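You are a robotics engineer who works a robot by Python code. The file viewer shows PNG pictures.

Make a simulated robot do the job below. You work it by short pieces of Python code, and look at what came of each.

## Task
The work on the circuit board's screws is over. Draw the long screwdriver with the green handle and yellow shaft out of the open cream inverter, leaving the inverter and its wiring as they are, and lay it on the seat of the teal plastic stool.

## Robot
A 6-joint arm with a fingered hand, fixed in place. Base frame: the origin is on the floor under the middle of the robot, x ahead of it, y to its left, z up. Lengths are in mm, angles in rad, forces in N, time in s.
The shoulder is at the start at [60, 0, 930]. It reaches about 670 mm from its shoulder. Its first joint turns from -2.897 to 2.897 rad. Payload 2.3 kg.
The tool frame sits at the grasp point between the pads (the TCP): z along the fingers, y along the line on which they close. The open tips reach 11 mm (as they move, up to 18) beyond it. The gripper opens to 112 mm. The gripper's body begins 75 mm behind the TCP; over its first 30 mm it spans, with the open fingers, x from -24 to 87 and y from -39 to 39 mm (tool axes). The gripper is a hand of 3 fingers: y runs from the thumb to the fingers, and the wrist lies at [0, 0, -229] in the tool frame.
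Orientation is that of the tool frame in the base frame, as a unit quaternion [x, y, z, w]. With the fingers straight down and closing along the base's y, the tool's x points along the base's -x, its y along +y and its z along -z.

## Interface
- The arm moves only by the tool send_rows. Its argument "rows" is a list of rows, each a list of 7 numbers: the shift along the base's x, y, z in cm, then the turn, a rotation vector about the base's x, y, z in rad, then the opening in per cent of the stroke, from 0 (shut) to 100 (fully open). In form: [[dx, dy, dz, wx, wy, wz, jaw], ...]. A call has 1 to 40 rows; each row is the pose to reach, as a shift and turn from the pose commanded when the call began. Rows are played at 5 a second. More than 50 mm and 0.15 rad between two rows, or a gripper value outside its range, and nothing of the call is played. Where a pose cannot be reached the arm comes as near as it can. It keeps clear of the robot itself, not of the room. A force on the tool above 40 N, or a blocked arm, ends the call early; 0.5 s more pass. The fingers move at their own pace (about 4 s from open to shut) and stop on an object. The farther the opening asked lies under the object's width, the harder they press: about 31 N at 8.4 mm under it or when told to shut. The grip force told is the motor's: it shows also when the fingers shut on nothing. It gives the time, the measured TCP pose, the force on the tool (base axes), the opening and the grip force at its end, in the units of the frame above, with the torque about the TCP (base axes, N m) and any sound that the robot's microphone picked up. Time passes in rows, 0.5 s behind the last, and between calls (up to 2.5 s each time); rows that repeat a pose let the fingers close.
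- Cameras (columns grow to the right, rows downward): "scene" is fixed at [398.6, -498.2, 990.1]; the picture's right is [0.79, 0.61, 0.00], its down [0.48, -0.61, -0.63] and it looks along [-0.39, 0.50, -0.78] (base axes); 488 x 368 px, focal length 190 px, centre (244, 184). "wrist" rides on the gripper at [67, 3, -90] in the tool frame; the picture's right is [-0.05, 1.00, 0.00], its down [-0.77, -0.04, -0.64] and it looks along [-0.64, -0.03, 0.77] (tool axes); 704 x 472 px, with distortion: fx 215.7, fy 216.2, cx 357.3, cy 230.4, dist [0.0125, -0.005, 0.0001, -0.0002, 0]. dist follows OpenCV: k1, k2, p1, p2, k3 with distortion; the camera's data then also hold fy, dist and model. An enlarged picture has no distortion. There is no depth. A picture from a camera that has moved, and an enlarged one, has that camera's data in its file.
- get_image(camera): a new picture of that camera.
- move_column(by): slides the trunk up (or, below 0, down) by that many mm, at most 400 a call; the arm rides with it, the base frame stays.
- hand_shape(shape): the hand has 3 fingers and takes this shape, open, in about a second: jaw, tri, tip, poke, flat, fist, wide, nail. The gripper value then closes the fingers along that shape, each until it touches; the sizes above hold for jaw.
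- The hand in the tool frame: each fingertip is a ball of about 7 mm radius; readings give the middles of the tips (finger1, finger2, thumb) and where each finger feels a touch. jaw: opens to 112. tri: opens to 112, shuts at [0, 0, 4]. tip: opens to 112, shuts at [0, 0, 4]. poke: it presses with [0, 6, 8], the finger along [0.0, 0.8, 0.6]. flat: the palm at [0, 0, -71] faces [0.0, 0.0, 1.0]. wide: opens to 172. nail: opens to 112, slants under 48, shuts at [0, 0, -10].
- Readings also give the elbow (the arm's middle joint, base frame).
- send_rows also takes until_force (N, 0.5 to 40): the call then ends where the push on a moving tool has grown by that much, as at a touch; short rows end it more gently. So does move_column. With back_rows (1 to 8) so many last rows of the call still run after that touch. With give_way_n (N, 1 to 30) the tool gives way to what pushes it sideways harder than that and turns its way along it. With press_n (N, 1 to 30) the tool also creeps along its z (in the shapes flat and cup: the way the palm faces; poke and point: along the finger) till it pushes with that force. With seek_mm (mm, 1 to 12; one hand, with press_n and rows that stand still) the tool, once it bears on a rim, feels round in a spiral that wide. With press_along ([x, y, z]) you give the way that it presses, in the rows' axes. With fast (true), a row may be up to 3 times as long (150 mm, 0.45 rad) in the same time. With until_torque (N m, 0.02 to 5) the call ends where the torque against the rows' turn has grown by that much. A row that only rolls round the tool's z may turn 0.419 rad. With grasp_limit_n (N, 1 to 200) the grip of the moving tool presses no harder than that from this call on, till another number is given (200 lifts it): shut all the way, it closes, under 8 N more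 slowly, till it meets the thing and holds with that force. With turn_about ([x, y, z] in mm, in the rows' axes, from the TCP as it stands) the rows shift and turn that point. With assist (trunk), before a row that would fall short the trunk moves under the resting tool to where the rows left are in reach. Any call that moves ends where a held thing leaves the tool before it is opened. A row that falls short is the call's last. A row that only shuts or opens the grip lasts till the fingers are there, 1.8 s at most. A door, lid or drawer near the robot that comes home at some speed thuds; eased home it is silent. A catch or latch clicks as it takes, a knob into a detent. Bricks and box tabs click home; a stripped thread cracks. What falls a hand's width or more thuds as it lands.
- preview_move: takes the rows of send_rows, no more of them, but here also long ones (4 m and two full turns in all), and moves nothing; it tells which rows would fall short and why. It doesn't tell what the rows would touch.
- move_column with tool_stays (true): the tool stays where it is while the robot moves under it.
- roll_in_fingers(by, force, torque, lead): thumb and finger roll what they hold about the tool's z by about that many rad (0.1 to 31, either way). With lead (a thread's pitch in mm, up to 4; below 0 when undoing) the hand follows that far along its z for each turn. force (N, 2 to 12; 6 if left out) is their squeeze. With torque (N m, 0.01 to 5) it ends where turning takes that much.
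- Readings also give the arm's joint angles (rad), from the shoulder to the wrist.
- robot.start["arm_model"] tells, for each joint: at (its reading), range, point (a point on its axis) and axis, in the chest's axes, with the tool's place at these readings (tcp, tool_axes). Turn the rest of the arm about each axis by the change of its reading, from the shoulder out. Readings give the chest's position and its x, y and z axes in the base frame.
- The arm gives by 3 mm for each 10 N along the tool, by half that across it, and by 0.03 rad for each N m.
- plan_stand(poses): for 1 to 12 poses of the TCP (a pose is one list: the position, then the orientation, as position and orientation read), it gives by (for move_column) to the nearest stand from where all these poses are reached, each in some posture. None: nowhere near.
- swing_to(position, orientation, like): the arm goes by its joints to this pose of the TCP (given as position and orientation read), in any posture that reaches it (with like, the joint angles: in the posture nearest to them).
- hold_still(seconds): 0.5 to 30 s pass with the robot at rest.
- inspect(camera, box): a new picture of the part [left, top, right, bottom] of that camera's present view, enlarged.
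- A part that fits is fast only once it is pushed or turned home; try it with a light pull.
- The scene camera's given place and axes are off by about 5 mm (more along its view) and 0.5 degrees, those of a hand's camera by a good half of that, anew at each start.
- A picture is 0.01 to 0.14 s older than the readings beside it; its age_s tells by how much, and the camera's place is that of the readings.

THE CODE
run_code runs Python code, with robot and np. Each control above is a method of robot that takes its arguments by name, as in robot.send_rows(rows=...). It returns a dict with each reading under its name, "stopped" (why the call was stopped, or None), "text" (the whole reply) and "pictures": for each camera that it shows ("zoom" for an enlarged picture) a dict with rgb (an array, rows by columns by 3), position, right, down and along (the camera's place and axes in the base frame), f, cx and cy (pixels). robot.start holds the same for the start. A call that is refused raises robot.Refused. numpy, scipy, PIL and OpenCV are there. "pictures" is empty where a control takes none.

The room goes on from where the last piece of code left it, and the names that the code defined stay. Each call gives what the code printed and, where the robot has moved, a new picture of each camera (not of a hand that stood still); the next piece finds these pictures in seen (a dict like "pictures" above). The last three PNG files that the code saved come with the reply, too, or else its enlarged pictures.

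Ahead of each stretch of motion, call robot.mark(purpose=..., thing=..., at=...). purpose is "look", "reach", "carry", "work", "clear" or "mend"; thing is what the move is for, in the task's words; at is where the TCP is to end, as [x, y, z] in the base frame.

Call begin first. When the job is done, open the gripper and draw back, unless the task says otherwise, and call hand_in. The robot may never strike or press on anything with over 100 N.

Request:
begin()

```text
The code runs in /workdir/runs/start0.
t: 0.0
position: [-0.1, -338.5, 685.7]
orientation: [0.0, 1.0, -0.002, -0.001]
ft_force: [-0.4, 0.8, 0.1]
wrist_torque: [0.0, 0.03, -0.02]
grip_width: 112.0
grasp_force: 0.0
shape: jaw
fingertips: [[10.1, 62.2, 4.6], [-9.8, 61.4, 4.9], [0.2, -63.4, 3.8]]
joint angles: [1.7, 0.888, 0.0, 1.564, -0.237, 0.812, 2.82]
elbow: [35.6, -194.9, 1049.5]
trunk travel left (down, up): [-285.0, 305.0]
chest position: [-14.2, 12.5, 933.0]
chest axes: [[0.9999, 0.0001, 0.0144], [0.0001, 0.9999, -0.0142], [-0.0144, 0.0142, 0.9998]]
at 0 s; pictures: scene, wrist
```

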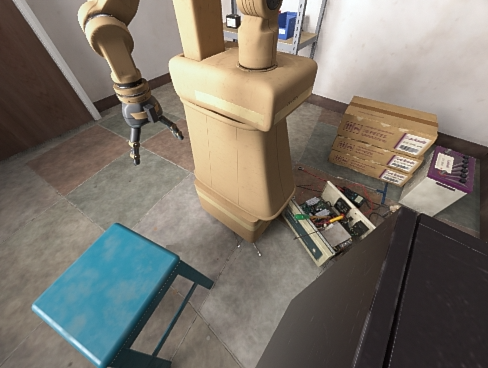

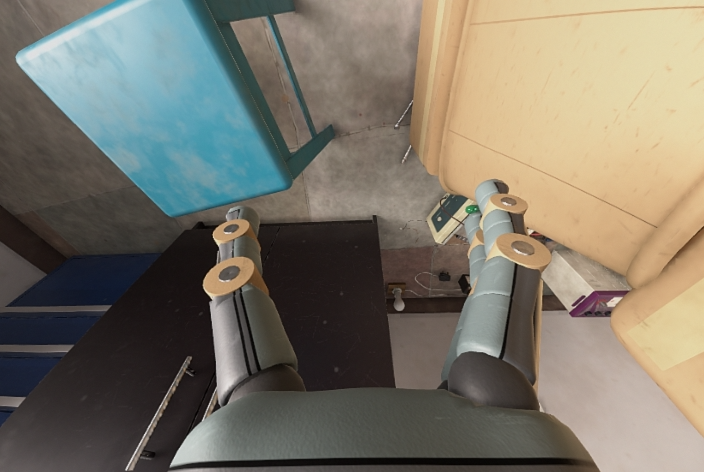

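```python
import json
print({k:(v if k not in('pictures','text') else None) for k,v in robot.start.items()})
for k,p in robot.start['pictures'].items():
    print(k,{a:b for a,b in p.items() if a!='rgb'})
z=robot.inspect(camera='scene',box=[270,170,390,270])
print({a:(b if a!='rgb' else b.shape) for a,b in z['pictures']['zoom'].items()})
z2=robot.inspect(camera='scene',box=[285,190,355,245])
```

```text
{'stopped': None, 'text': None, 't': 0.0, 'position': [-0.1, -338.5, 685.7], 'orientation': [0.0, 1.0, -0.002, -0.001], 'ft_force': [-0.4, 0.8, 0.1], 'wrist_torque': [0.0, 0.03, -0.02], 'grip_width': 112.0, 'grasp_force': 0.0, 'shape': 'jaw', 'fingertips': [[10.1, 62.2, 4.6], [-9.8, 61.4, 4.9], [0.2, -63.4, 3.8]], 'joint angles': [1.7, 0.888, 0.0, 1.564, -0.237, 0.812, 2.82], 'elbow': [35.6, -194.9, 1049.5], 'trunk travel left (down, up)': [-285.0, 305.0], 'chest position': [-14.2, 12.5, 933.0], 'chest axes': [[0.9999, 0.0001, 0.0144], [0.0001, 0.9999, -0.0142], [-0.0144, 0.0142, 0.9998]], 'pictures': None, 'arm_model': {'at': [1.6996, 0.88767, 0.0, 1.56451, -0.23789, 0.8121, 2.82028], 'range': [[-2.86234, 2.86234], [-1.46608, 2.05949], [0.0, 0.0], [0.03491, 2.56563], [-2.86234, 2.86234], [-2.86234, 2.86234], [-3.00197, 3.00197]], 'point': [[71.3, -11.2, -144.0], [73.3, -13.2, -2.8], [67.1, -66.6, 39.9], [49.8, -209.6, 115.9], [40.8, -274.7, 82.1], [27.5, -363.8, -29.9], [25.4, -362.0, -99.8]], 'axis': [[-0.0144, 0.0142, -0.9998], [0.9916, -0.1285, -0.0161], [0.0, 0.0, 0.0], [0.9916, -0.1285, -0.0161], [-0.0929, -0.6198, -0.7792], [0.8064, -0.2601, -0.5311], [-0.0299, 0.0249, -0.9992]], 'slides': [False, False, False, False, False, False, False], 'tcp': [20.6, -358.1, -258.4], 'tool_axes': [[-0.9996, -0.001, 0.0299], [-0.0003, 0.9997, 0.0249], [-0.0299, 0.0249, -0.9992]]}}
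scene {'position': array([ 398.6, -498.2,  990.1]), 'right': array([0.789 , 0.6145, 0.    ]), 'down': array([ 0.4776, -0.6132, -0.6292]), 'along': array([-0.3866,  0.4964, -0.7773]), 'f': 189.7, 'cx': 244.0, 'cy': 184.0, 'age_s': 0.063}
wrist {'position': array([ -65.1, -333.7,  777.5]), 'right': array([ 0.0472,  0.9988, -0.0035]), 'down': array([ 0.7705, -0.0341,  0.6365]), 'along': array([ 0.6357, -0.0327, -0.7713]), 'f': 215.7, 'cx': 357.3, 'cy': 230.4, 'fy': 216.2, 'dist': array([ 0.0125, -0.005 ,  0.0001, -0.0002,  0.    ]), 'model': 'radial', 'age_s': 0.039}
{'position': array([ 398.6, -498.2,  990.1]), 'right': array([0.789 , 0.6145, 0.    ]), 'down': array([ 0.4776, -0.6132, -0.6292]), 'along': array([-0.3866,  0.4964, -0.7773]), 'f': 698.0, 'cx': -72.5, 'cy': 51.5, 'age_s': 0.063, 'rgb': (368, 488, 3)}
at 0 s; pictures: 002_zoom.png, 003_zoom.png
```

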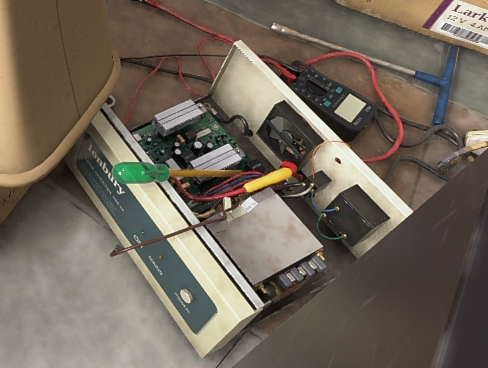

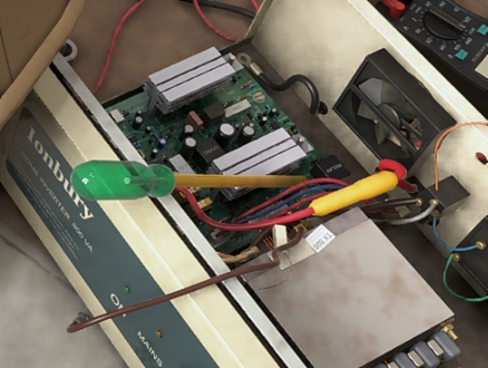

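```python
zs=robot.inspect(camera='scene',box=[288,200,343,240])
zw=robot.inspect(camera='wrist',box=[410,170,530,250])
z3=robot.inspect(camera='scene',box=[160,100,488,368])
for zz in (zs,zw,z3):
    print({a:(b if a!='rgb' else b.shape) for a,b in zz['pictures']['zoom'].items()})
```

```text
{'position': array([ 398.6, -498.2,  990.1]), 'right': array([0.789 , 0.6145, 0.    ]), 'down': array([ 0.4776, -0.6132, -0.6292]), 'along': array([-0.3866,  0.4964, -0.7773]), 'f': 1682.8, 'cx': -390.4, 'cy': -135.4, 'age_s': 0.063, 'rgb': (368, 488, 3)}
{'position': array([ -65.1, -333.7,  777.5]), 'right': array([ 0.0472,  0.9988, -0.0035]), 'down': array([ 0.7705, -0.0341,  0.6365]), 'along': array([ 0.6357, -0.0327, -0.7713]), 'f': 1275.0, 'cx': -311.4, 'cy': 356.6, 'age_s': 0.039, 'rgb': (474, 704, 3)}
{'position': array([ 398.6, -498.2,  990.1]), 'right': array([0.789 , 0.6145, 0.    ]), 'down': array([ 0.4776, -0.6132, -0.6292]), 'along': array([-0.3866,  0.4964, -0.7773]), 'f': 260.4, 'cx': 153.0, 'cy': 115.3, 'age_s': 0.063, 'rgb': (368, 488, 3)}
at 0 s; pictures: 004_zoom.png, 005_zoom.png, 006_zoom.png
```

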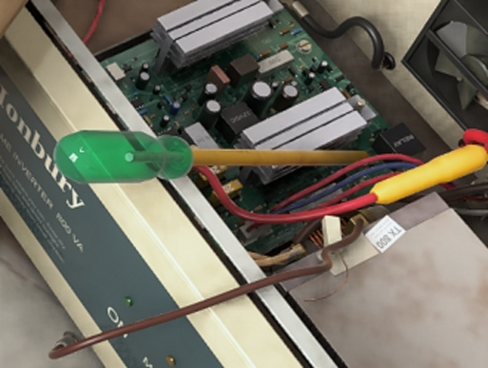

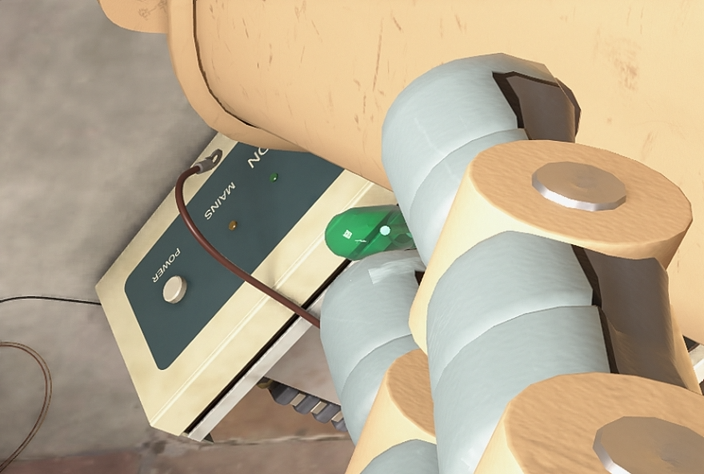

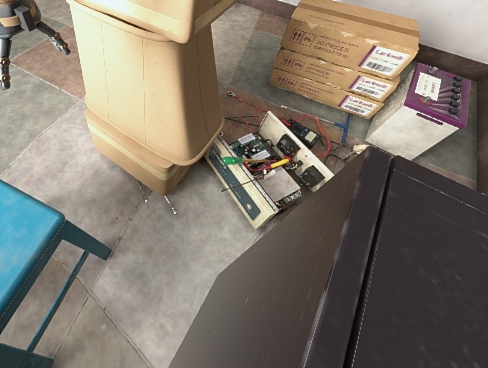

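```python
import cv2
from PIL import Image
def ray(p,uv):
    u,v=uv
    if 'dist' in p:
        K=np.array([[p['f'],0,p['cx']],[0,p['fy'],p['cy']],[0,0,1]])
        x,y=cv2.undistortPoints(np.array([[[u,v]]],float),K,np.array(p['dist']))[0,0]
    else:
        x=(u-p['cx'])/p['f'];y=(v-p['cy'])/p.get('fy',p['f'])
    d=p['right']*x+p['down']*y+p['along']
    return np.array(p['position']),d/np.linalg.norm(d)
def tri(*obs):
    A=np.zeros((3,3));b=np.zeros(3);rs=[ray(p,uv) for p,uv in obs]
    for o,d in rs:
        M=np.eye(3)-np.outer(d,d);A+=M;b+=M@o
    X=np.linalg.solve(A,b)
    return X.round(1),[round(np.linalg.norm(np.cross(X-o,d)),1) for o,d in rs]
def onz(p,uv,z):
    o,d=ray(p,uv);return (o+d*(z-o[2])/d[2]).round(1)
def proj(p,X):
    X=np.atleast_2d(np.array(X,float))-p['position']
    c=np.c_[X@p['right'],X@p['down'],X@p['along']]
    x=c[:,0]/c[:,2];y=c[:,1]/c[:,2]
    if 'dist' in p:
        r2=x*x+y*y;k=1+p['dist'][0]*r2+p['dist'][1]*r2*r2;x=x*k;y=y*k
    return np.c_[x*p['f']+p['cx'],y*p.get('fy',p['f'])+p['cy']].round(1)
S0=robot.start['pictures']['scene'];W0=robot.start['pictures']['wrist']
ZS=zs['pictures']['zoom'];ZW=zw['pictures']['zoom'];Z1=z['pictures']['zoom'];Z2=z2['pictures']['zoom']
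print('green led',tri((ZS,(129,301)),(ZW,(275,177))))
print('amber led',tri((ZS,(171,360)),(ZW,(233,225))))
print('power',tri((Z1,(186,297)),(ZW,(174,289))))
print('handle end',tri((ZS,(75,156)),(ZW,(347,237))))
print('ring end',tri((ZS,(130,157)),(ZW,(385,230))))
print('wire bend',tri((ZS,(55,355)),(ZW,(185,175))))
print('bottom corner',tri((Z1,(203,357)),(ZW,(96,287))))
# stool
for a,b in [((116,222),(289,186)),((180,258),(289,186)),((32,307),(17,58)),((105,366),(172,216)),((116,222),(17,58))]:
    print(a,b,tri((S0,a),(W0,b)))
for k,p in (('s',S0),('w',W0)):
    Image.fromarray(p['rgb']).resize((p['rgb'].shape[1]*2,p['rgb'].shape[0]*2),Image.LANCZOS).save(k+'0.png')
```

```text
green led (array([380. ,  15.1,  77.1]), [np.float64(1.4), np.float64(1.4)])
amber led (array([415. ,  -3.6,  78.3]), [np.float64(1.1), np.float64(1.1)])
power (array([466. , -32.1,  77.8]), [np.float64(1.5), np.float64(1.5)])
handle end (array([324.6, -12.5, 224.5]), [np.float64(1.5), np.float64(1.5)])
ring end (array([344.8,  26.8, 190.4]), [np.float64(1.6), np.float64(1.6)])
wire bend (array([362.9, -50.8,  98. ]), [np.float64(1.2), np.float64(1.2)])
bottom corner (array([525. , -53.9,  -4.8]), [np.float64(0.4), np.float64(0.4)])
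(116, 222) (289, 186) (array([  37.4, -467.3,  568.3]), [np.float64(52.4), np.float64(52.4)])
(180, 258) (289, 186) (array([ 128.9, -472.6,  402.2]), [np.float64(3.5), np.float64(3.5)])
(32, 307) (17, 58) (array([ -80.1, -792.8,  404.6]), [np.float64(4.8), np.float64(4.8)])
(105, 366) (172, 216) (array([ 183. , -729.8,  409.2]), [np.float64(3.9), np.float64(3.9)])
(116, 222) (17, 58) (array([ -43.7, -540.4,  566.3]), [np.float64(46.7), np.float64(46.7)])
at 0 s; pictures: s0.png, w0.png
```

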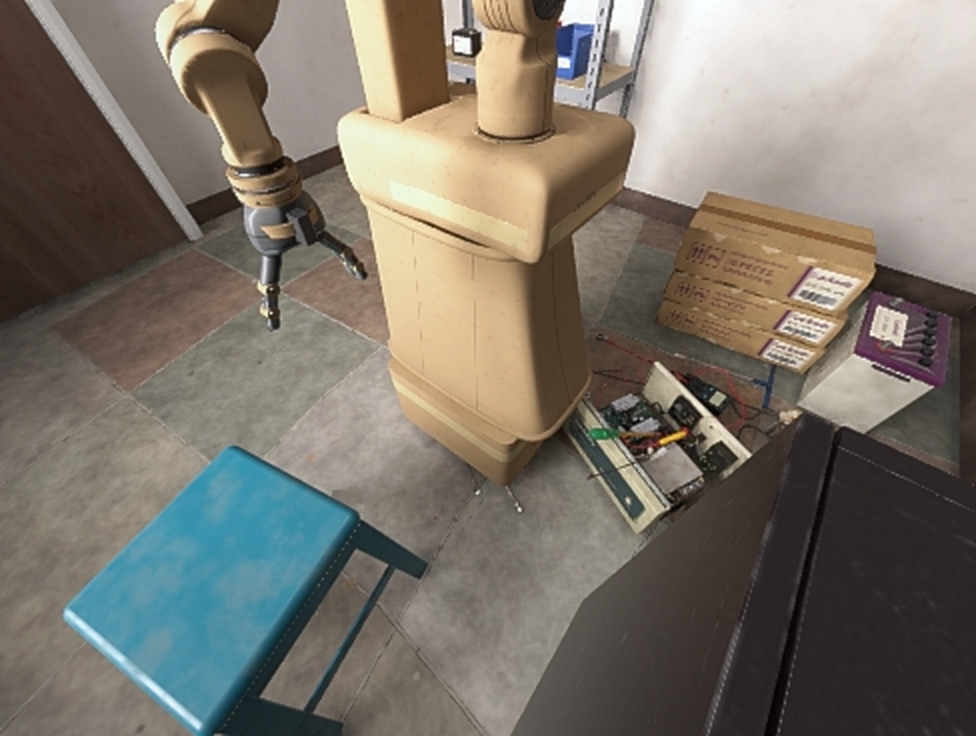

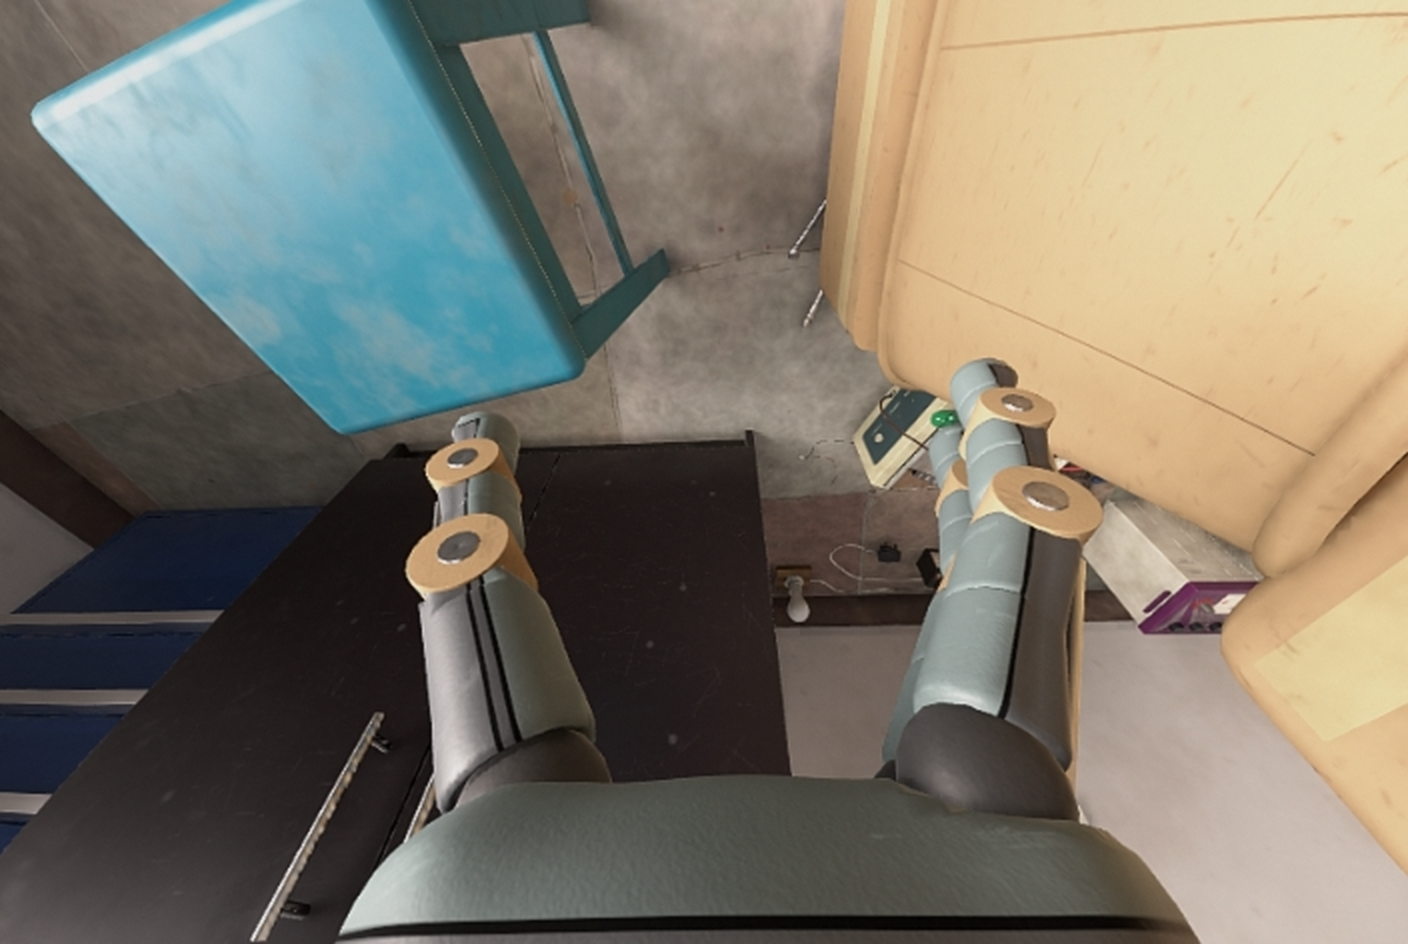

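```python
print('cab base',onz(W0,(375,216),0),onz(W0,(198,222),0),onz(S0,(291,300),0), tri((S0,(291,300)),(W0,(375,216))))
for zt in (700,750,780,800,820,850):
    print(zt,onz(S0,(402,207),zt),onz(S0,(352,367),zt),onz(S0,(419,214),zt),onz(S0,(487,240),zt))
for uv in [(381,300),(394,385)]:
    o,d=ray(W0,uv);print(uv,[ (o+d*(x-o[0])/d[0]).round() for x in (450,480,500,520)])
print('stool',[onz(S0,uv,410) for uv in [(116,222),(180,258),(105,366),(32,307)]])
print('body', onz(S0,(253,242),0),onz(W0,(411,143),0),onz(W0,(422,0),0))
print('body top corner',tri((S0,(270,131)),(W0,(630,287))))
m=robot.start['arm_model']
print(robot.start['text'])
```

```text
cab base [ 496.8 -284.5    0. ] [  494.7 -1083.2     0. ] [ 484.6 -265.     0. ] (array([ 480.1, -279. ,   27.6]), [np.float64(7.6), np.float64(7.6)])
700 [ 510.2 -180.8  700. ] [ 508.3 -444.8  700. ] [ 536.5 -178.5  700. ] [ 629.1 -166.1  700. ]
750 [ 491.  -235.5  750. ] [ 489.4 -454.   750. ] [ 512.7 -233.6  750. ] [ 589.3 -223.3  750. ]
780 [ 479.4 -268.3  780. ] [ 478.  -459.5  780. ] [ 498.5 -266.7  780. ] [ 565.5 -257.7  780. ]
800 [ 471.8 -290.2  800. ] [ 470.5 -463.2  800. ] [ 489.  -288.7  800. ] [ 549.6 -280.6  800. ]
820 [ 464.1 -312.1  820. ] [ 462.9 -466.9  820. ] [ 479.5 -310.7  820. ] [ 533.7 -303.5  820. ]
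850 [ 452.5 -344.9  850. ] [ 451.6 -472.4  850. ] [ 465.2 -343.8  850. ] [ 509.9 -337.8  850. ]
(381, 300) [array([ 450., -295.,  449.]), array([ 480., -293.,  430.]), array([ 500., -292.,  417.]), array([ 520., -290.,  404.])]
(394, 385) [array([ 450., -285.,  640.]), array([ 480., -282.,  631.]), array([ 500., -280.,  626.]), array([ 520., -279.,  621.])]
stool [array([-130.1, -524.6,  410. ]), array([ 134. , -469.9,  410. ]), array([ 185.8, -726. ,  410. ]), array([ -70.6, -785.9,  410. ])]
body [ 191.2 -153.     0. ] [ 189.3 -160.5    0. ] [-154.  -171.8    0. ]
body top corner (array([150. , -43.9, 629.4]), [np.float64(2.1), np.float64(2.1)])
t: 0.0
position: [-0.1, -338.5, 685.7]
orientation: [0.0, 1.0, -0.002, -0.001]
ft_force: [-0.4, 0.8, 0.1]
wrist_torque: [0.0, 0.03, -0.02]
grip_width: 112.0
grasp_force: 0.0
shape: jaw
fingertips: [[10.1, 62.2, 4.6], [-9.8, 61.4, 4.9], [0.2, -63.4, 3.8]]
joint angles: [1.7, 0.888, 0.0, 1.564, -0.237, 0.812, 2.82]
elbow: [35.6, -194.9, 1049.5]
trunk travel left (down, up): [-285.0, 305.0]
chest position: [-14.2, 12.5, 933.0]
chest axes: [[0.9999, 0.0001, 0.0144], [0.0001, 0.9999, -0.0142], [-0.0144, 0.0142, 0.9998]]
at 0 s; pictures: none, as the robot has not moved
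```

```python
from scipy.spatial.transform import Rotation as R, Slerp
from scipy.optimize import least_squares
np.set_printoptions(suppress=True,precision=3,linewidth=160)
m=robot.start['arm_model']
Q0=np.array(m['at']);PT=np.array(m['point']);AX=np.array(m['axis']);RG=np.array(m['range'])
CA=np.array(robot.start['chest axes']).T;CP0=np.array(robot.start['chest position'])
def fk(q,dz=0,pts=False):
    Rm=np.eye(3);t=np.zeros(3);P=[]
    for i in range(7):
        P.append(Rm@PT[i]+t)
        if i==2: continue
        Ri=R.from_rotvec(AX[i]/np.linalg.norm(AX[i])*(q[i]-Q0[i])).as_matrix()
        t=t+Rm@(PT[i]-Ri@PT[i]);Rm=Rm@Ri
    c=CP0+[0,0,dz]
    p=CA@(Rm@np.array(m['tcp'])+t)+c;Rt=CA@Rm@np.array(m['tool_axes']).T
    if pts: return p,Rt,np.array([CA@x+c for x in P])
    return p,Rt
print(fk(Q0,0,True))
IDX=[0,1,3,4,5,6]
def ik(p,Rt,q0,dz=0):
    def f(x):
        q=np.zeros(7);q[IDX]=x;pp,RR=fk(q,dz)
        return np.r_[pp-p,200*R.from_matrix(RR@Rt.T).as_rotvec()]
    r=least_squares(f,np.array(q0)[IDX]);q=np.zeros(7);q[IDX]=r.x
    return q,np.linalg.norm(r.fun)
def tool(yaw,tilt,sgn=1):
    # yaw: heading of screwdriver tip; tilt: fingers lean toward tip
    h=np.array([np.cos(yaw),np.sin(yaw),0]);zt=h*np.sin(tilt)+np.array([0,0,-1])*np.cos(tilt)
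    xt=sgn*(h*np.cos(tilt)+np.array([0,0,1])*np.sin(tilt))
    return np.c_[xt,np.cross(zt,xt),zt]
def allik(p,Rt,dz):
    rng=np.random.default_rng(0);out=[]
    for i in range(25):
        q0=np.array([-np.arctan2(p[1],p[0]-60),1.2,0,1.2,*rng.uniform(-3,3,3)])
        q,e=ik(np.array(p,float),Rt,q0,dz)
        q=(q+np.pi)%(2*np.pi)-np.pi
        if e<0.5 and q[3]>0 and not any(np.abs(q-o).max()<.02 for o in out): out.append(q)
    return out
d=np.radians
for sgn in (1,-1):
  for dz in (-230,-280):
    print(sgn,dz,'grasp',allik([340,15,200],tool(d(63),0,sgn),dz))
    print(sgn,dz,'drawn',allik([280,-100,300],tool(d(63),0,sgn),dz))
    print(sgn,dz,'place',allik([80,-548,428],tool(d(-120),d(35),sgn),dz))
print('inv corner',onz(Z1,(65,160),0),onz(Z1,(203,357),0))
```

```text
(array([  10.083, -349.231,  680.033]), array([[-1.   , -0.001, -0.016],
       [-0.001,  1.   ,  0.011],
       [ 0.016,  0.011, -1.   ]]), array([[  59.165,   -0.737,  790.215],
       [  59.132,   -0.731,  931.444],
       [  52.312,  -53.52 ,  974.804],
       [  33.905, -195.428, 1052.57 ],
       [  25.386, -261.003, 1019.572],
       [  13.691, -351.685,  908.668],
       [  12.598, -350.878,  838.726]]))
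1 -230 grasp [array([-0.056,  1.741,  0.   ,  1.252, -0.043,  0.172,  0.484]), array([-0.056,  1.741,  0.   ,  1.253, -3.1  , -0.171, -2.571])]
1 -230 drawn [array([ 0.422,  1.266,  0.   ,  1.947,  3.123,  0.082, -3.115]), array([ 0.423,  1.266,  0.   ,  1.947,  0.021, -0.082,  0.068])]
1 -230 place []
1 -280 grasp [array([-0.056,  1.508,  0.   ,  1.533, -3.114, -0.116, -2.584]), array([-0.056,  1.508,  0.   ,  1.532, -0.03 ,  0.117,  0.498])]
1 -280 drawn [array([ 0.422,  1.046,  0.   ,  2.1  , -3.113,  0.005, -3.124]), array([ 0.423,  1.046,  0.   ,  2.099,  0.012, -0.005,  0.039])]
1 -280 place [array([ 1.374,  1.481,  0.   ,  0.357, -0.788,  1.036,  2.256]), array([ 1.374,  1.477,  0.   ,  0.366,  2.906, -1.032, -0.328]), array([ 1.374,  1.563,  0.   ,  0.186, -0.786,  1.131,  2.174]), array([ 1.374,  1.567,  0.   ,  0.177,  2.973, -1.136, -0.354])]
-1 -230 grasp [array([-0.056,  1.741,  0.   ,  1.252, -0.043,  0.171, -2.657]), array([-0.057,  1.741,  0.   ,  1.253, -3.099, -0.171,  0.571])]
-1 -230 drawn [array([ 0.422,  1.266,  0.   ,  1.947,  0.021, -0.082, -3.072]), array([0.422, 1.266, 0.   , 1.947, 3.123, 0.082, 0.027]), array([-2.719, -3.115,  0.   ,  1.947,  2.079,  2.598,  2.128])]
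-1 -230 place []
-1 -280 grasp [array([-0.056,  1.508,  0.   ,  1.533, -0.029,  0.116, -2.643]), array([-0.057,  1.508,  0.   ,  1.533, -3.114, -0.116,  0.558])]
-1 -280 drawn [array([ 0.422,  1.046,  0.   ,  2.1  ,  0.008, -0.005, -3.098]), array([ 0.422,  1.046,  0.   ,  2.1  , -3.119,  0.005,  0.024])]
-1 -280 place [array([ 1.374,  1.483,  0.   ,  0.353,  2.911, -1.039,  2.811]), array([ 1.374,  1.488,  0.   ,  0.342, -0.787,  1.045, -0.893]), array([ 1.374,  1.556,  0.   ,  0.201, -0.785,  1.123, -0.961]), array([ 1.374,  1.561,  0.   ,  0.19 ,  2.969, -1.129,  2.789])]
inv corner [221.   92.5   0. ] [524.5 -55.6   0. ]
at 0 s; pictures: none, as the robot has not moved
```

```python
for zt in (600,630,660,690):
    print(zt,'armbase',proj(S0,[59,0,zt]),'top corners',[onz(S0,uv,zt) for uv in [(273,88),(316,60),(171,57)]])
for zt in (250,300,330,360):
    print(zt,'sleeve rim',[onz(S0,uv,zt) for uv in [(268,220),(295,190),(194,178)]],onz(W0,(441,189),zt))
print('rim corner',tri((Z1,(262,305)),(ZW,(196,437))),'panel top corner',tri((Z1,(256,313)),(ZW,(180,435))),tri((Z1,(238,324)),(ZW,(151,427))))
def tips(r):
    Rt=R.from_quat(r['orientation']).as_matrix();return np.array(r['position'])+np.array(r['fingertips'])@Rt.T
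zf=robot.inspect(camera='scene',box=[110,95,200,170])['pictures']['zoom']
im=zf['rgb'].copy()
for uv in proj(zf,tips(robot.start)): cv2.circle(im,tuple(int(a) for a in uv),3,(255,0,0),-1)
Image.fromarray(im).save('f.png')
for zt in (140,150,160):
    print(zt,[onz(ZS,uv,zt) for uv in [(60,30),(160,157),(325,360)]])
```

```text
600 armbase [[254.6 122.2]] top corners [array([-33. , 267.5, 600. ]), array([-27. , 706.6, 600. ]), array([-707.9,  236.3,  600. ])]
630 armbase [[255.  114.5]] top corners [array([  0.2, 208.6, 630. ]), array([  5.7, 614. , 630. ]), array([-622.8,  179.9,  630. ])]
660 armbase [[255.4 106.4]] top corners [array([ 33.4, 149.7, 660. ]), array([ 38.5, 521.3, 660. ]), array([-537.7,  123.4,  660. ])]
690 armbase [[255.8  97.5]] top corners [array([ 66.6,  90.8, 690. ]), array([ 71.2, 428.7, 690. ]), array([-452.6,   66.9,  690. ])]
250 sleeve rim [array([ 236.7, -120.4,  250. ]), array([250.6,  98. , 250. ]), array([-197.1, -152.5,  250. ])] [ 233.8 -121.   250. ]
300 sleeve rim [array([ 247.6, -145.9,  300. ]), array([260.6,  57.7, 300. ]), array([-156.9, -175.8,  300. ])] [ 205.4 -141.1  300. ]
330 sleeve rim [array([ 254.2, -161.2,  330. ]), array([266.6,  33.6, 330. ]), array([-132.7, -189.8,  330. ])] [ 188.5 -153.2  330. ]
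360 sleeve rim [array([ 260.8, -176.5,  360. ]), array([272.6,   9.4, 360. ]), array([-108.6, -203.8,  360. ])] [ 171.5 -165.3  360. ]
rim corner (array([536.3, -23.7, 150.7]), [np.float64(0.3), np.float64(0.3)]) panel top corner (array([534.6, -35.4, 149.4]), [np.float64(1.3), np.float64(1.3)]) (array([522.7, -59.7, 152.2]), [np.float64(3.6), np.float64(3.6)])
140 [array([268.4, 110.2, 140. ]), array([354.9,  68.3, 140. ]), array([477.6,  11.5, 140. ])]
150 [array([270. , 103.1, 150. ]), array([355.4,  61.6, 150. ]), array([476.6,   5.5, 150. ])]
160 [array([271.5,  95.9, 160. ]), array([356.,  55., 160.]), array([475.7,  -0.5, 160. ])]
at 0 s; pictures: f.png
```

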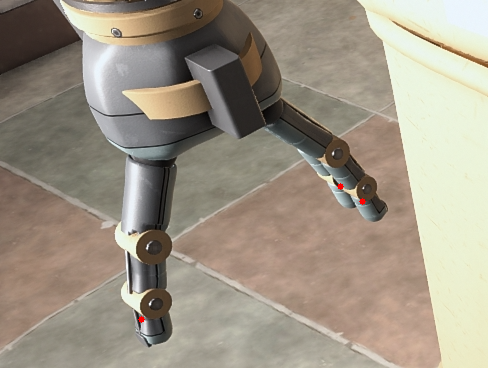

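```python
def pose(r): return np.array(r['position'],float),R.from_quat(r['orientation']).as_matrix()
def mkrows(p0,R0,poses,jaws):
    rows=[];prev=np.zeros(3)
    for (p,Rt),j in zip(poses,jaws):
        v=R.from_matrix(Rt@R0.T).as_rotvec();n=np.linalg.norm(v)
        if n>1e-6:
            alt=v*(1-2*np.pi/n)
            if np.linalg.norm(alt-prev)<np.linalg.norm(v-prev): v=alt
        prev=v
        rows.append([*((p-p0)/10).round(3).tolist(),*v.round(4).tolist(),float(round(j,1))])
    return rows
def ease(n,a=3):
    w=np.minimum(np.minimum(np.arange(1,n+1),np.arange(n,0,-1)),a).astype(float);return np.cumsum(w)/w.sum()
def jpath(poses,q,dz,step=1):
    for i,(p,Rt) in enumerate(poses):
        q,e=ik(p,Rt,q,dz)
        if i%step==0 or i==len(poses)-1: print(i,p.round(),q[IDX].round(2),round(e,1))
    return q
def steps(p0,R0,poses):
    ps=[(p0,R0)]+list(poses)
    return max(np.linalg.norm(b[0]-a[0]) for a,b in zip(ps,ps[1:])),max(R.from_matrix(b[1]@a[1].T).magnitude() for a,b in zip(ps,ps[1:]))
p0,R0=pose(robot.start)
G=np.array([343,22,195.]);RGr=tool(d(63),d(10))
H=G-RGr[:,2]*150+[0,0,280]
print(H)
sh=np.array([60,0.]);a0=np.arctan2(p0[1],p0[0]-60);r0=np.hypot(p0[0]-60,p0[1]);a1=np.arctan2(H[1],H[0]-60);r1=np.hypot(H[0]-60,H[1])
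P1=[]
for s in ease(32):
    a=a0+(a1-a0)*s;r=r0+(r1-r0)*s**2.5
    P1.append((np.array([60+r*np.cos(a),r*np.sin(a),p0[2]+(H[2]-p0[2])*s]),tool(d(180+243*s),d(10)*max(0,(s-.6)/.4))))
print(steps(p0,R0,P1))
q=jpath(P1,Q0,0,3)
ax=np.array([.36,.70,-.61])
q=jpath([(G-RGr[:,2]*s,RGr) for s in (150,100,50,0)]+[(G-ax*s,RGr) for s in (50,100,150,200)],q,-280)
rows1=mkrows(p0,R0,P1,np.linspace(100,52,32))
print(robot.preview_move(rows=rows1)['text'])
quat=lambda Rt:R.from_matrix(Rt).as_quat().round(5).tolist()
print(robot.plan_stand(poses=[[*G.tolist(),*quat(RGr)],[*(G-ax*150).tolist(),*quat(RGr)],[85,-545,428,*quat(tool(d(-120),d(46)))]])['text'])
```

```text
[331.175  -1.208 622.721]
(np.float64(20.06819732005889), 0.14211662939164874)
0 [   6. -340.  685.] [ 1.72  0.84  1.65 -0.2   0.77  2.74] 0.0
3 [  59. -344.  679.] [ 1.57  0.85  1.64 -0.19  0.75  2.52] 0.0
6 [ 119. -337.  673.] [ 1.4   0.87  1.65 -0.19  0.72  2.28] 0.0
9 [ 176. -320.  667.] [ 1.22  0.88  1.66 -0.18  0.69  2.04] 0.0
12 [ 227. -292.  661.] [ 1.05  0.9   1.68 -0.17  0.66  1.8 ] 0.0
15 [ 272. -254.  654.] [ 0.87  0.9   1.71 -0.16  0.62  1.56] 0.0
18 [ 307. -209.  648.] [ 0.7   0.9   1.75 -0.14  0.56  1.33] 0.0
21 [ 331. -158.  642.] [ 0.54  0.88  1.86 -0.06  0.41  1.06] 0.0
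24 [ 344. -104.  635.] [0.39 0.87 1.96 0.15 0.28 0.65] 0.0
27 [343. -51. 629.] [ 0.26  0.87  2.05  0.59  0.2  -0.04] 0.0
30 [333.  -7. 623.] [ 0.15  0.89  2.1   1.    0.21 -0.73] 0.0
31 [331.  -1. 623.] [ 0.14  0.89  2.11  1.03  0.22 -0.8 ] 0.0
0 [331.  -1. 343.] [ 0.14  0.89  2.11  1.03  0.22 -0.8 ] 0.0
1 [335.   7. 293.] [ 0.11  1.1   1.98  1.56  0.19 -1.29] 0.0
2 [339.  14. 244.] [ 0.08  1.32  1.81  1.82  0.19 -1.52] 0.0
3 [343.  22. 195.] [ 0.05  1.53  1.58  1.78  0.19 -1.45] 0.0
4 [325. -13. 226.] [ 0.19  1.39  1.79  1.99  0.22 -1.82] 0.0
5 [307. -48. 256.] [ 0.35  1.26  1.95  1.95  0.22 -1.94] 0.0
6 [289. -83. 286.] [ 0.51  1.12  2.05  1.66  0.2  -1.81] 0.0
7 [ 271. -118.  317.] [ 0.67  0.99  2.11  1.1   0.22 -1.4 ] 0.0
every row is in reach
fingertips at the last pose, as now bent (base frame): [[394.0, -22.0, 618.0], [385.0, -39.0, 615.0], [278.0, 26.0, 617.0]]
by: None
at 0 s; pictures: scene, wrist
```

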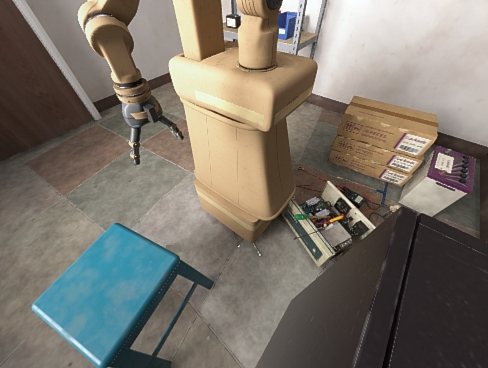

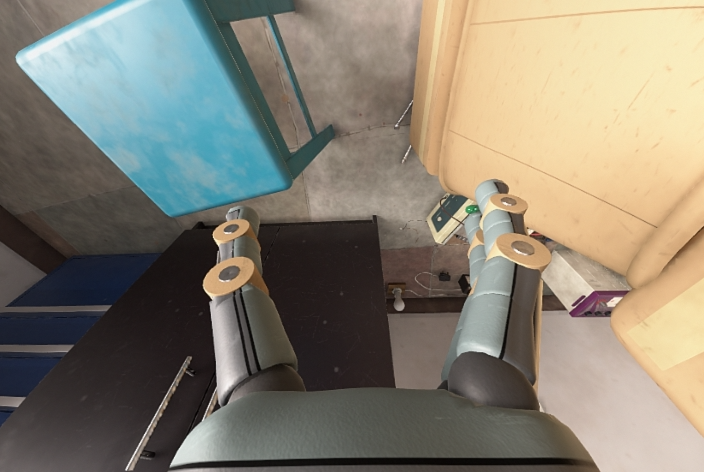

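```python
def ps(*pp): return robot.plan_stand(poses=[[*np.array(p,float).tolist(),*quat(Rt)] for p,Rt in pp])['text']
for t in (0,10,20):
    Rg=tool(d(63),d(t))
    print(t,[ps((G-ax*s,Rg)) for s in (0,50,100,150,200)])
for p,y,t in [((85,-545,428),-120,46),((85,-545,428),-120,55),((70,-535,428),-110,46),((50,-540,428),-100,46),((50,-540,428),-100,38),((30,-545,428),-90,46)]:
    print(p,y,t,ps((p,tool(d(y),d(t)))))
```

```text
0 ['by: -200.0', 'by: -200.0', 'by: -200.0', 'by: -200.0', 'by: -200.0']
10 ['by: -200.0', 'by: -200.0', 'by: -200.0', 'by: -200.0', 'by: -200.0']
20 ['by: -200.0', 'by: -200.0', 'by: -200.0', 'by: -200.0', 'by: -200.0']
(85, -545, 428) -120 46 by: None
(85, -545, 428) -120 55 by: None
(70, -535, 428) -110 46 by: -200.0
(50, -540, 428) -100 46 by: -200.0
(50, -540, 428) -100 38 by: -200.0
(30, -545, 428) -90 46 by: -200.0
at 0 s; pictures: scene, wrist
```

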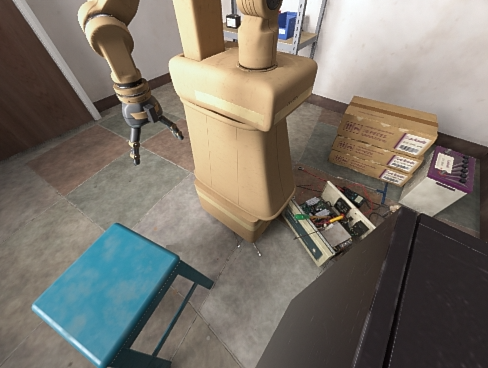

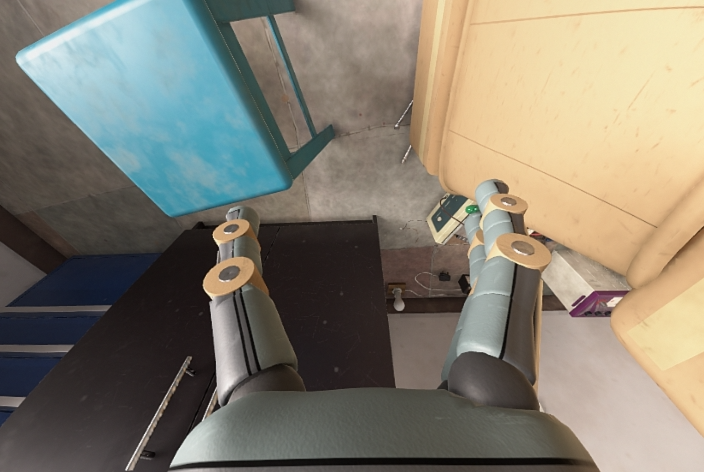

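```python
robot.mark(purpose='reach',thing='long screwdriver with the green handle and yellow shaft',at=G.tolist())
r=robot.send_rows(rows=rows1)
print(r['text'])
W1=robot.get_image(camera='wrist')['pictures']['wrist']
print(proj(W1,[G,G+ax*240]))
```

```text
t: 7.5
position: [334.2, -2.4, 621.4]
orientation: [0.849, 0.52, 0.081, -0.044]
ft_force: [-0.3, -0.4, 0.3]
wrist_torque: [0.02, -0.02, -0.02]
grip_width: 58.2
grasp_force: 0.0
shape: jaw
fingertips: [[10.5, 35.7, 4.0], [-10.7, 36.5, 4.0], [0.2, -37.1, 3.9]]
joint angles: [0.195, 0.934, 0.0, 2.032, 0.906, 0.262, -0.742]
elbow: [256.8, -40.3, 1043.7]
joints allow a turn about the tool's z of: [3.84, -2.269]
trunk travel left (down, up): [-285.0, 305.0]
chest position: [-12.1, 14.8, 931.9]
chest axes: [[0.9999, 0.0003, 0.013], [-0.0001, 0.9999, -0.0152], [-0.013, 0.0152, 0.9998]]
[[355.7 122.8]
 [352.1  29.3]]
at 8 s; pictures: scene, wrist
```

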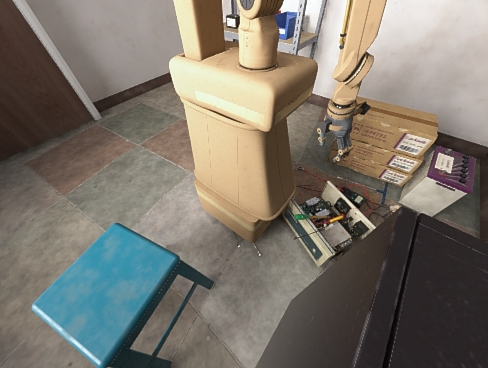

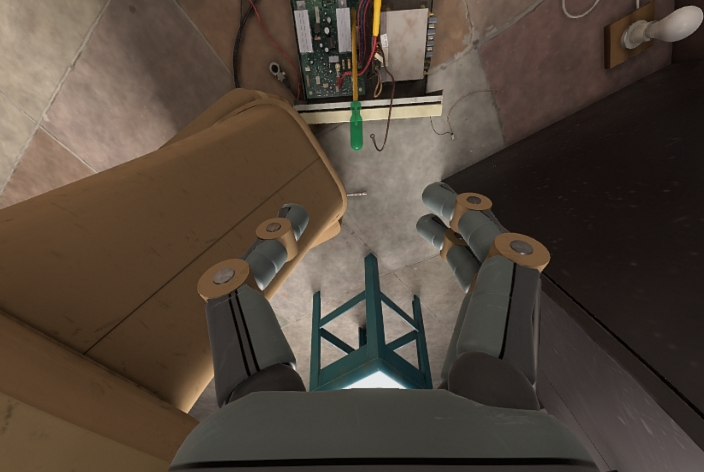

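```python
r1=r
ZA=robot.inspect(camera='wrist',box=[296,0,416,80])['pictures']['zoom']
ZB=robot.inspect(camera='wrist',box=[296,78,416,158])['pictures']['zoom']
ZC=robot.inspect(camera='wrist',box=[240,0,480,160])['pictures']['zoom']
```

```text
at 8 s; pictures: 036_zoom.png, 037_zoom.png, 038_zoom.png
```

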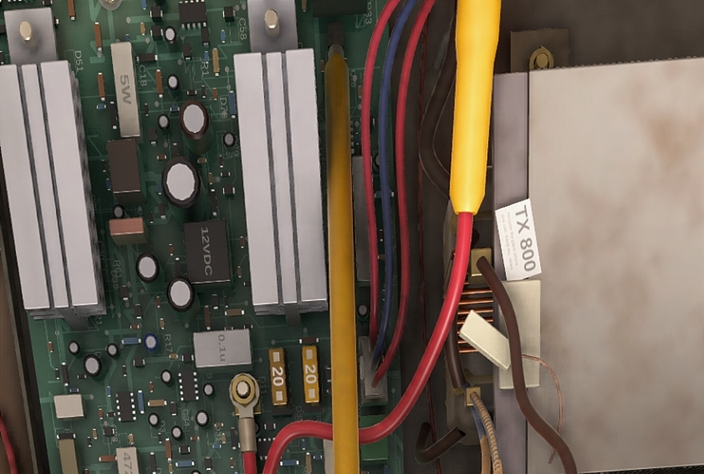

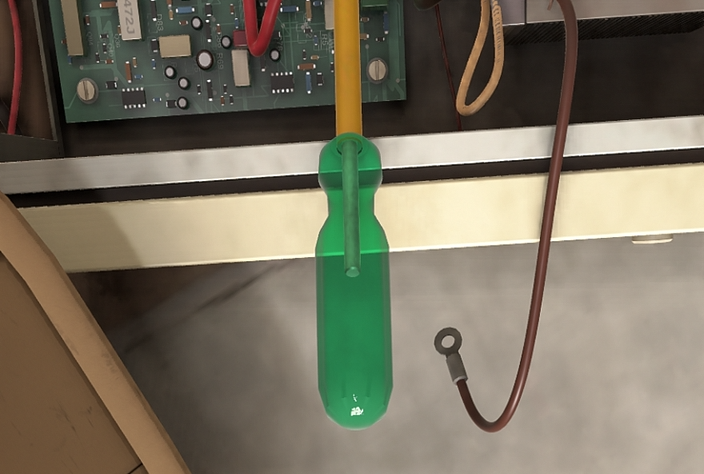

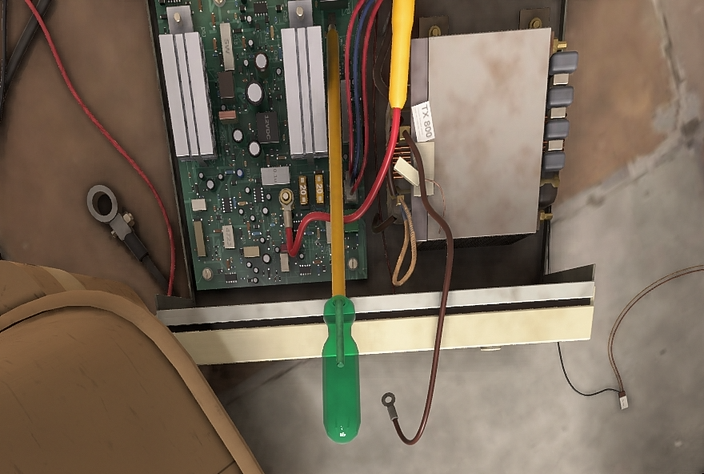

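```python
def plane(obs):
    (o,a),(_,b)=[ray(p,uv) for p,uv in obs];n=np.cross(a,b);return o,n/np.linalg.norm(n)
o1,n1=plane([(ZA,(337,60)),(ZB,(356,425))]);o2,n2=plane([(ZS,(60,156.5)),(ZS,(350,158))])
u=np.cross(n1,n2);u/=np.linalg.norm(u);u*=np.sign(u[1]);print(u,np.degrees(np.arctan2(u[1],u[0])),np.degrees(np.arcsin(u[2])))
E,res=tri((ZS,(130,157)),(ZB,(353,271)));print('shaft inner end',E,res,tri((ZS,(130,157)),(ZB,(353,271)),(ZW,(385,230))),tri((ZB,(353,271)),(ZW,(385,230))))
def along(p,uv,E=E,u=u):
    o,dd=ray(p,uv);s=np.linalg.lstsq(np.c_[u,-dd],o-E,rcond=None)[0][0];return round(s,1),(E+u*s).round(1)
for n,p,uv in [('butt',ZB,(356,430)),('shoulder',ZB,(352,245)),('neck',ZB,(351,208)),('collar',ZB,(350,175)),('front',ZB,(349,143)),('sleeve end',ZA,(337,52)),('tip',ZA,(336,20)),('front s',ZS,(190,157))]:
    print(n,along(p,uv))
dep=(E-ZB['position'])@ZB['along'];print('dia',73*dep/ZB['f'])
print('ring wire',tri((ZB,(448,341)),(ZW,(213,158))),tri((ZB,(448,341)),(ZS,(70,338))))
print('rim corner',tri((ZC,(593,305)),(ZW,(180,435))),tri((ZC,(593,305)),(Z1,(256,313))))
```

```text
[ 0.382  0.711 -0.591] 61.74496264286958 -36.19623699044364
shaft inner end [344.1  19.7 198.2] [np.float64(1.2), np.float64(1.2)] (array([343. ,  21.8, 196.3]), [np.float64(2.3), np.float64(2.3), np.float64(3.5)]) (array([341.2,  21.5, 199. ]), [np.float64(2.5), np.float64(2.5)])
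butt (np.float64(-63.3), array([319.9, -25.3, 235.6]))
shoulder (np.float64(9.6), array([347.8,  26.5, 192.5]))
neck (np.float64(24.5), array([353.5,  37.1, 183.7]))
collar (np.float64(37.9), array([358.6,  46.7, 175.8]))
front (np.float64(51.0), array([363.6,  56. , 168.1]))
sleeve end (np.float64(288.0), array([454.1, 224.4,  28.1]))
tip (np.float64(302.8), array([459.8, 234.9,  19.4]))
front s (np.float64(64.8), array([368.9,  65.8, 159.9]))
dia 27.152431187884524
ring wire (array([361.9, -30.7,  84.6]), [np.float64(2.4), np.float64(2.4)]) (array([363.8, -32.2,  86.3]), [np.float64(0.3), np.float64(0.3)])
rim corner (array([527.8, -40.6, 160.2]), [np.float64(2.9), np.float64(2.9)]) (array([531.6, -42.6, 159.1]), [np.float64(1.3), np.float64(1.3)])
at 8 s; pictures: none, as the robot has not moved
```

```python
r=robot.move_column(by=-70)
print(r['text'])
```

```text
t: 8.9
position: [334.0, -3.7, 552.1]
orientation: [0.849, 0.52, 0.081, -0.043]
ft_force: [0.1, 0.2, 0.0]
wrist_torque: [0.01, -0.03, 0.03]
grip_width: 58.6
grasp_force: 0.1
shape: jaw
fingertips: [[10.5, 35.7, 4.0], [-10.7, 36.5, 4.0], [0.2, -37.1, 3.9]]
joint angles: [0.195, 0.929, 0.0, 2.039, 0.913, 0.26, -0.749]
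elbow: [258.8, -38.4, 972.2]
trunk travel left (down, up): [-215.0, 375.0]
chest position: [-11.6, 12.7, 861.6]
chest axes: [[0.9999, 0.0003, 0.013], [-0.0001, 0.9999, -0.0152], [-0.013, 0.0152, 0.9998]]
at 9 s; pictures: scene, wrist
```

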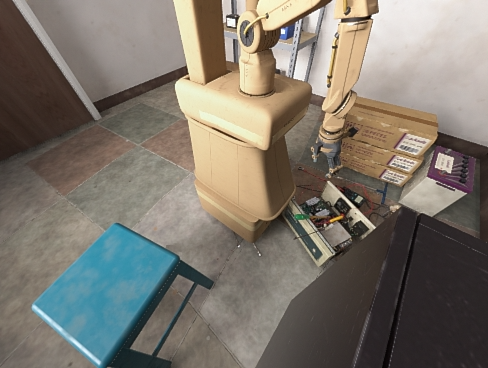

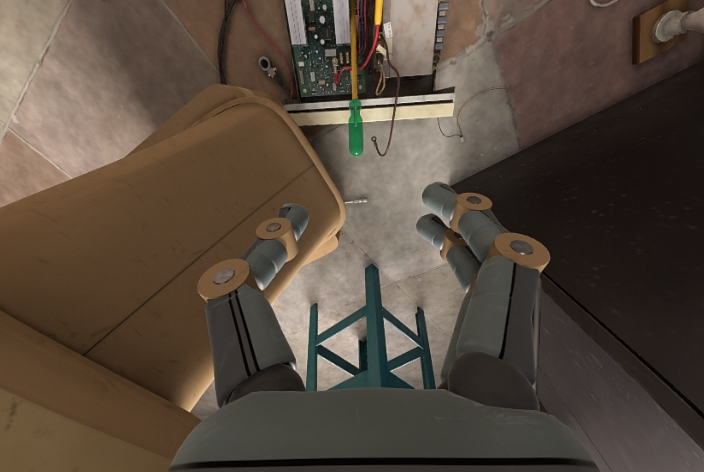

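```python
r=robot.move_column(by=-200)
print(r['text'])
W2=robot.get_image(camera='wrist')['pictures']['wrist']
c=proj(W2,E)[0];print(c)
ZD=robot.inspect(camera='wrist',box=[int(c[0]-105),int(c[1]-62),int(c[0]+105),int(c[1]+78)])['pictures']['zoom']
ZE=robot.inspect(camera='scene',box=[280,165,360,225])['pictures']['zoom']
print(proj(ZD,[E,E-63*u,E+51*u]),proj(ZE,tips(r)))
```

```text
t: 11.8
position: [333.1, -3.1, 351.5]
orientation: [0.849, 0.519, 0.082, -0.044]
ft_force: [-0.6, -1.4, -0.5]
wrist_torque: [-0.01, 0.01, 0.02]
grip_width: 58.6
grasp_force: 0.1
shape: jaw
fingertips: [[10.5, 35.7, 4.0], [-10.7, 36.5, 4.0], [0.2, -37.1, 3.9]]
joint angles: [0.185, 0.927, 0.0, 2.058, 0.986, 0.248, -0.806]
elbow: [258.0, -37.9, 771.0]
trunk travel left (down, up): [-15.0, 575.0]
chest position: [-8.7, 11.1, 662.2]
chest axes: [[0.9999, 0.0003, 0.013], [-0.0001, 0.9999, -0.0151], [-0.013, 0.0151, 0.9998]]
[355.9 136.9]
[[354.8 212.3]
 [359.  399.5]
 [351.7  69.9]] [[207.9 254.7]
 [181.  270.5]
 [127.7 179.9]]
at 12 s; pictures: scene, wrist, 043_zoom.png, 044_zoom.png
```

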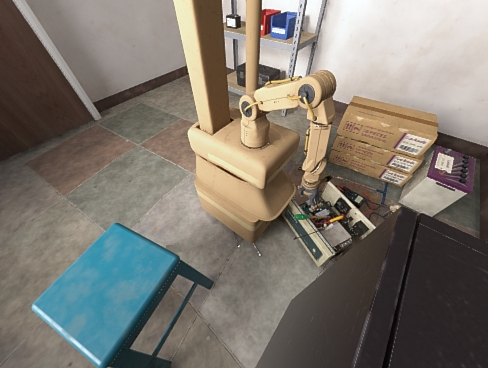

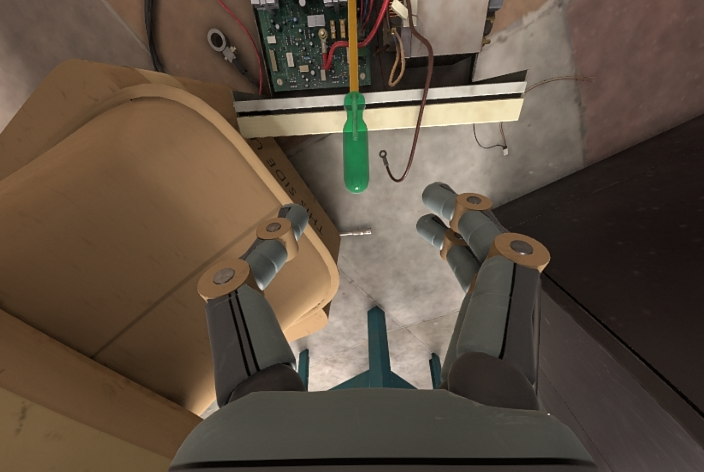

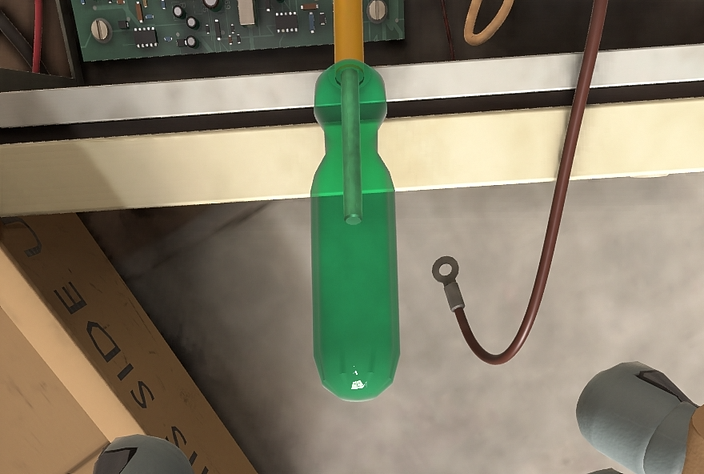

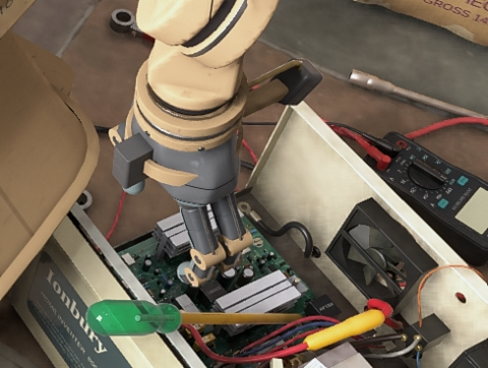

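```python
r2=r
def gmask(im):
    im=im.astype(int);return (im[...,1]>im[...,0]+40)&(im[...,1]>im[...,2]+15)
for p,rows_ in ((ZB,(280,320,360)),(ZD,(230,280,330))):
    mk=gmask(p['rgb'])
    for v in rows_:
        xs=np.where(mk[v])[0];print(v,xs.min(),xs.max(),(xs.max()-xs.min()+1)/p['f'])
print('depths',(E-ZB['position'])@ZB['along'],(E-ZD['position'])@ZD['along'])
ZEc=dict(ZE);ZEc['cx']+=5.5;ZEc['cy']+=4
print(tri((ZD,(353,218)),(ZE,(138,316))),tri((ZD,(353,218)),(ZEc,(138,316))),tri((ZD,(353,218)),(ZW,(385,230))))
print(tri((ZD,(353,218)),(ZEc,(138,316)),(ZW,(385,230)),(ZB,(353,271))))
ZF=robot.inspect(camera='scene',box=[293,188,333,223])['pictures']['zoom']
im=ZF['rgb'].copy()
for uv in proj(ZF,tips(r2)): cv2.circle(im,tuple(int(a) for a in uv),2,(255,0,0),-1)
Image.fromarray(im).resize((976,736),Image.LANCZOS).save('f.png');print(ZF['f'],proj(ZF,tips(r2))*2)
```

```text
280 323 386 0.05048114844612715
320 318 388 0.05600252405742231
360 319 390 0.05679129200189305
230 314 393 0.11039050641644818
280 314 395 0.11315026907685938
330 315 397 0.11453015040706499
depths 471.55962 236.51803
(array([343.8,  18.8, 201.8]), [np.float64(0.9), np.float64(0.9)]) (array([341.4,  18.8, 202.6]), [np.float64(1.6), np.float64(1.6)]) (array([340.9,  20.8, 199.9]), [np.float64(2.9), np.float64(2.9)])
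(array([341.1,  20.4, 200.2]), [np.float64(2.5), np.float64(1.4), np.float64(3.3), np.float64(2.0)])
1994.2 [[511.  391. ]
 [418.  445.4]
 [234.2 133. ]]
at 12 s; pictures: f.png
```

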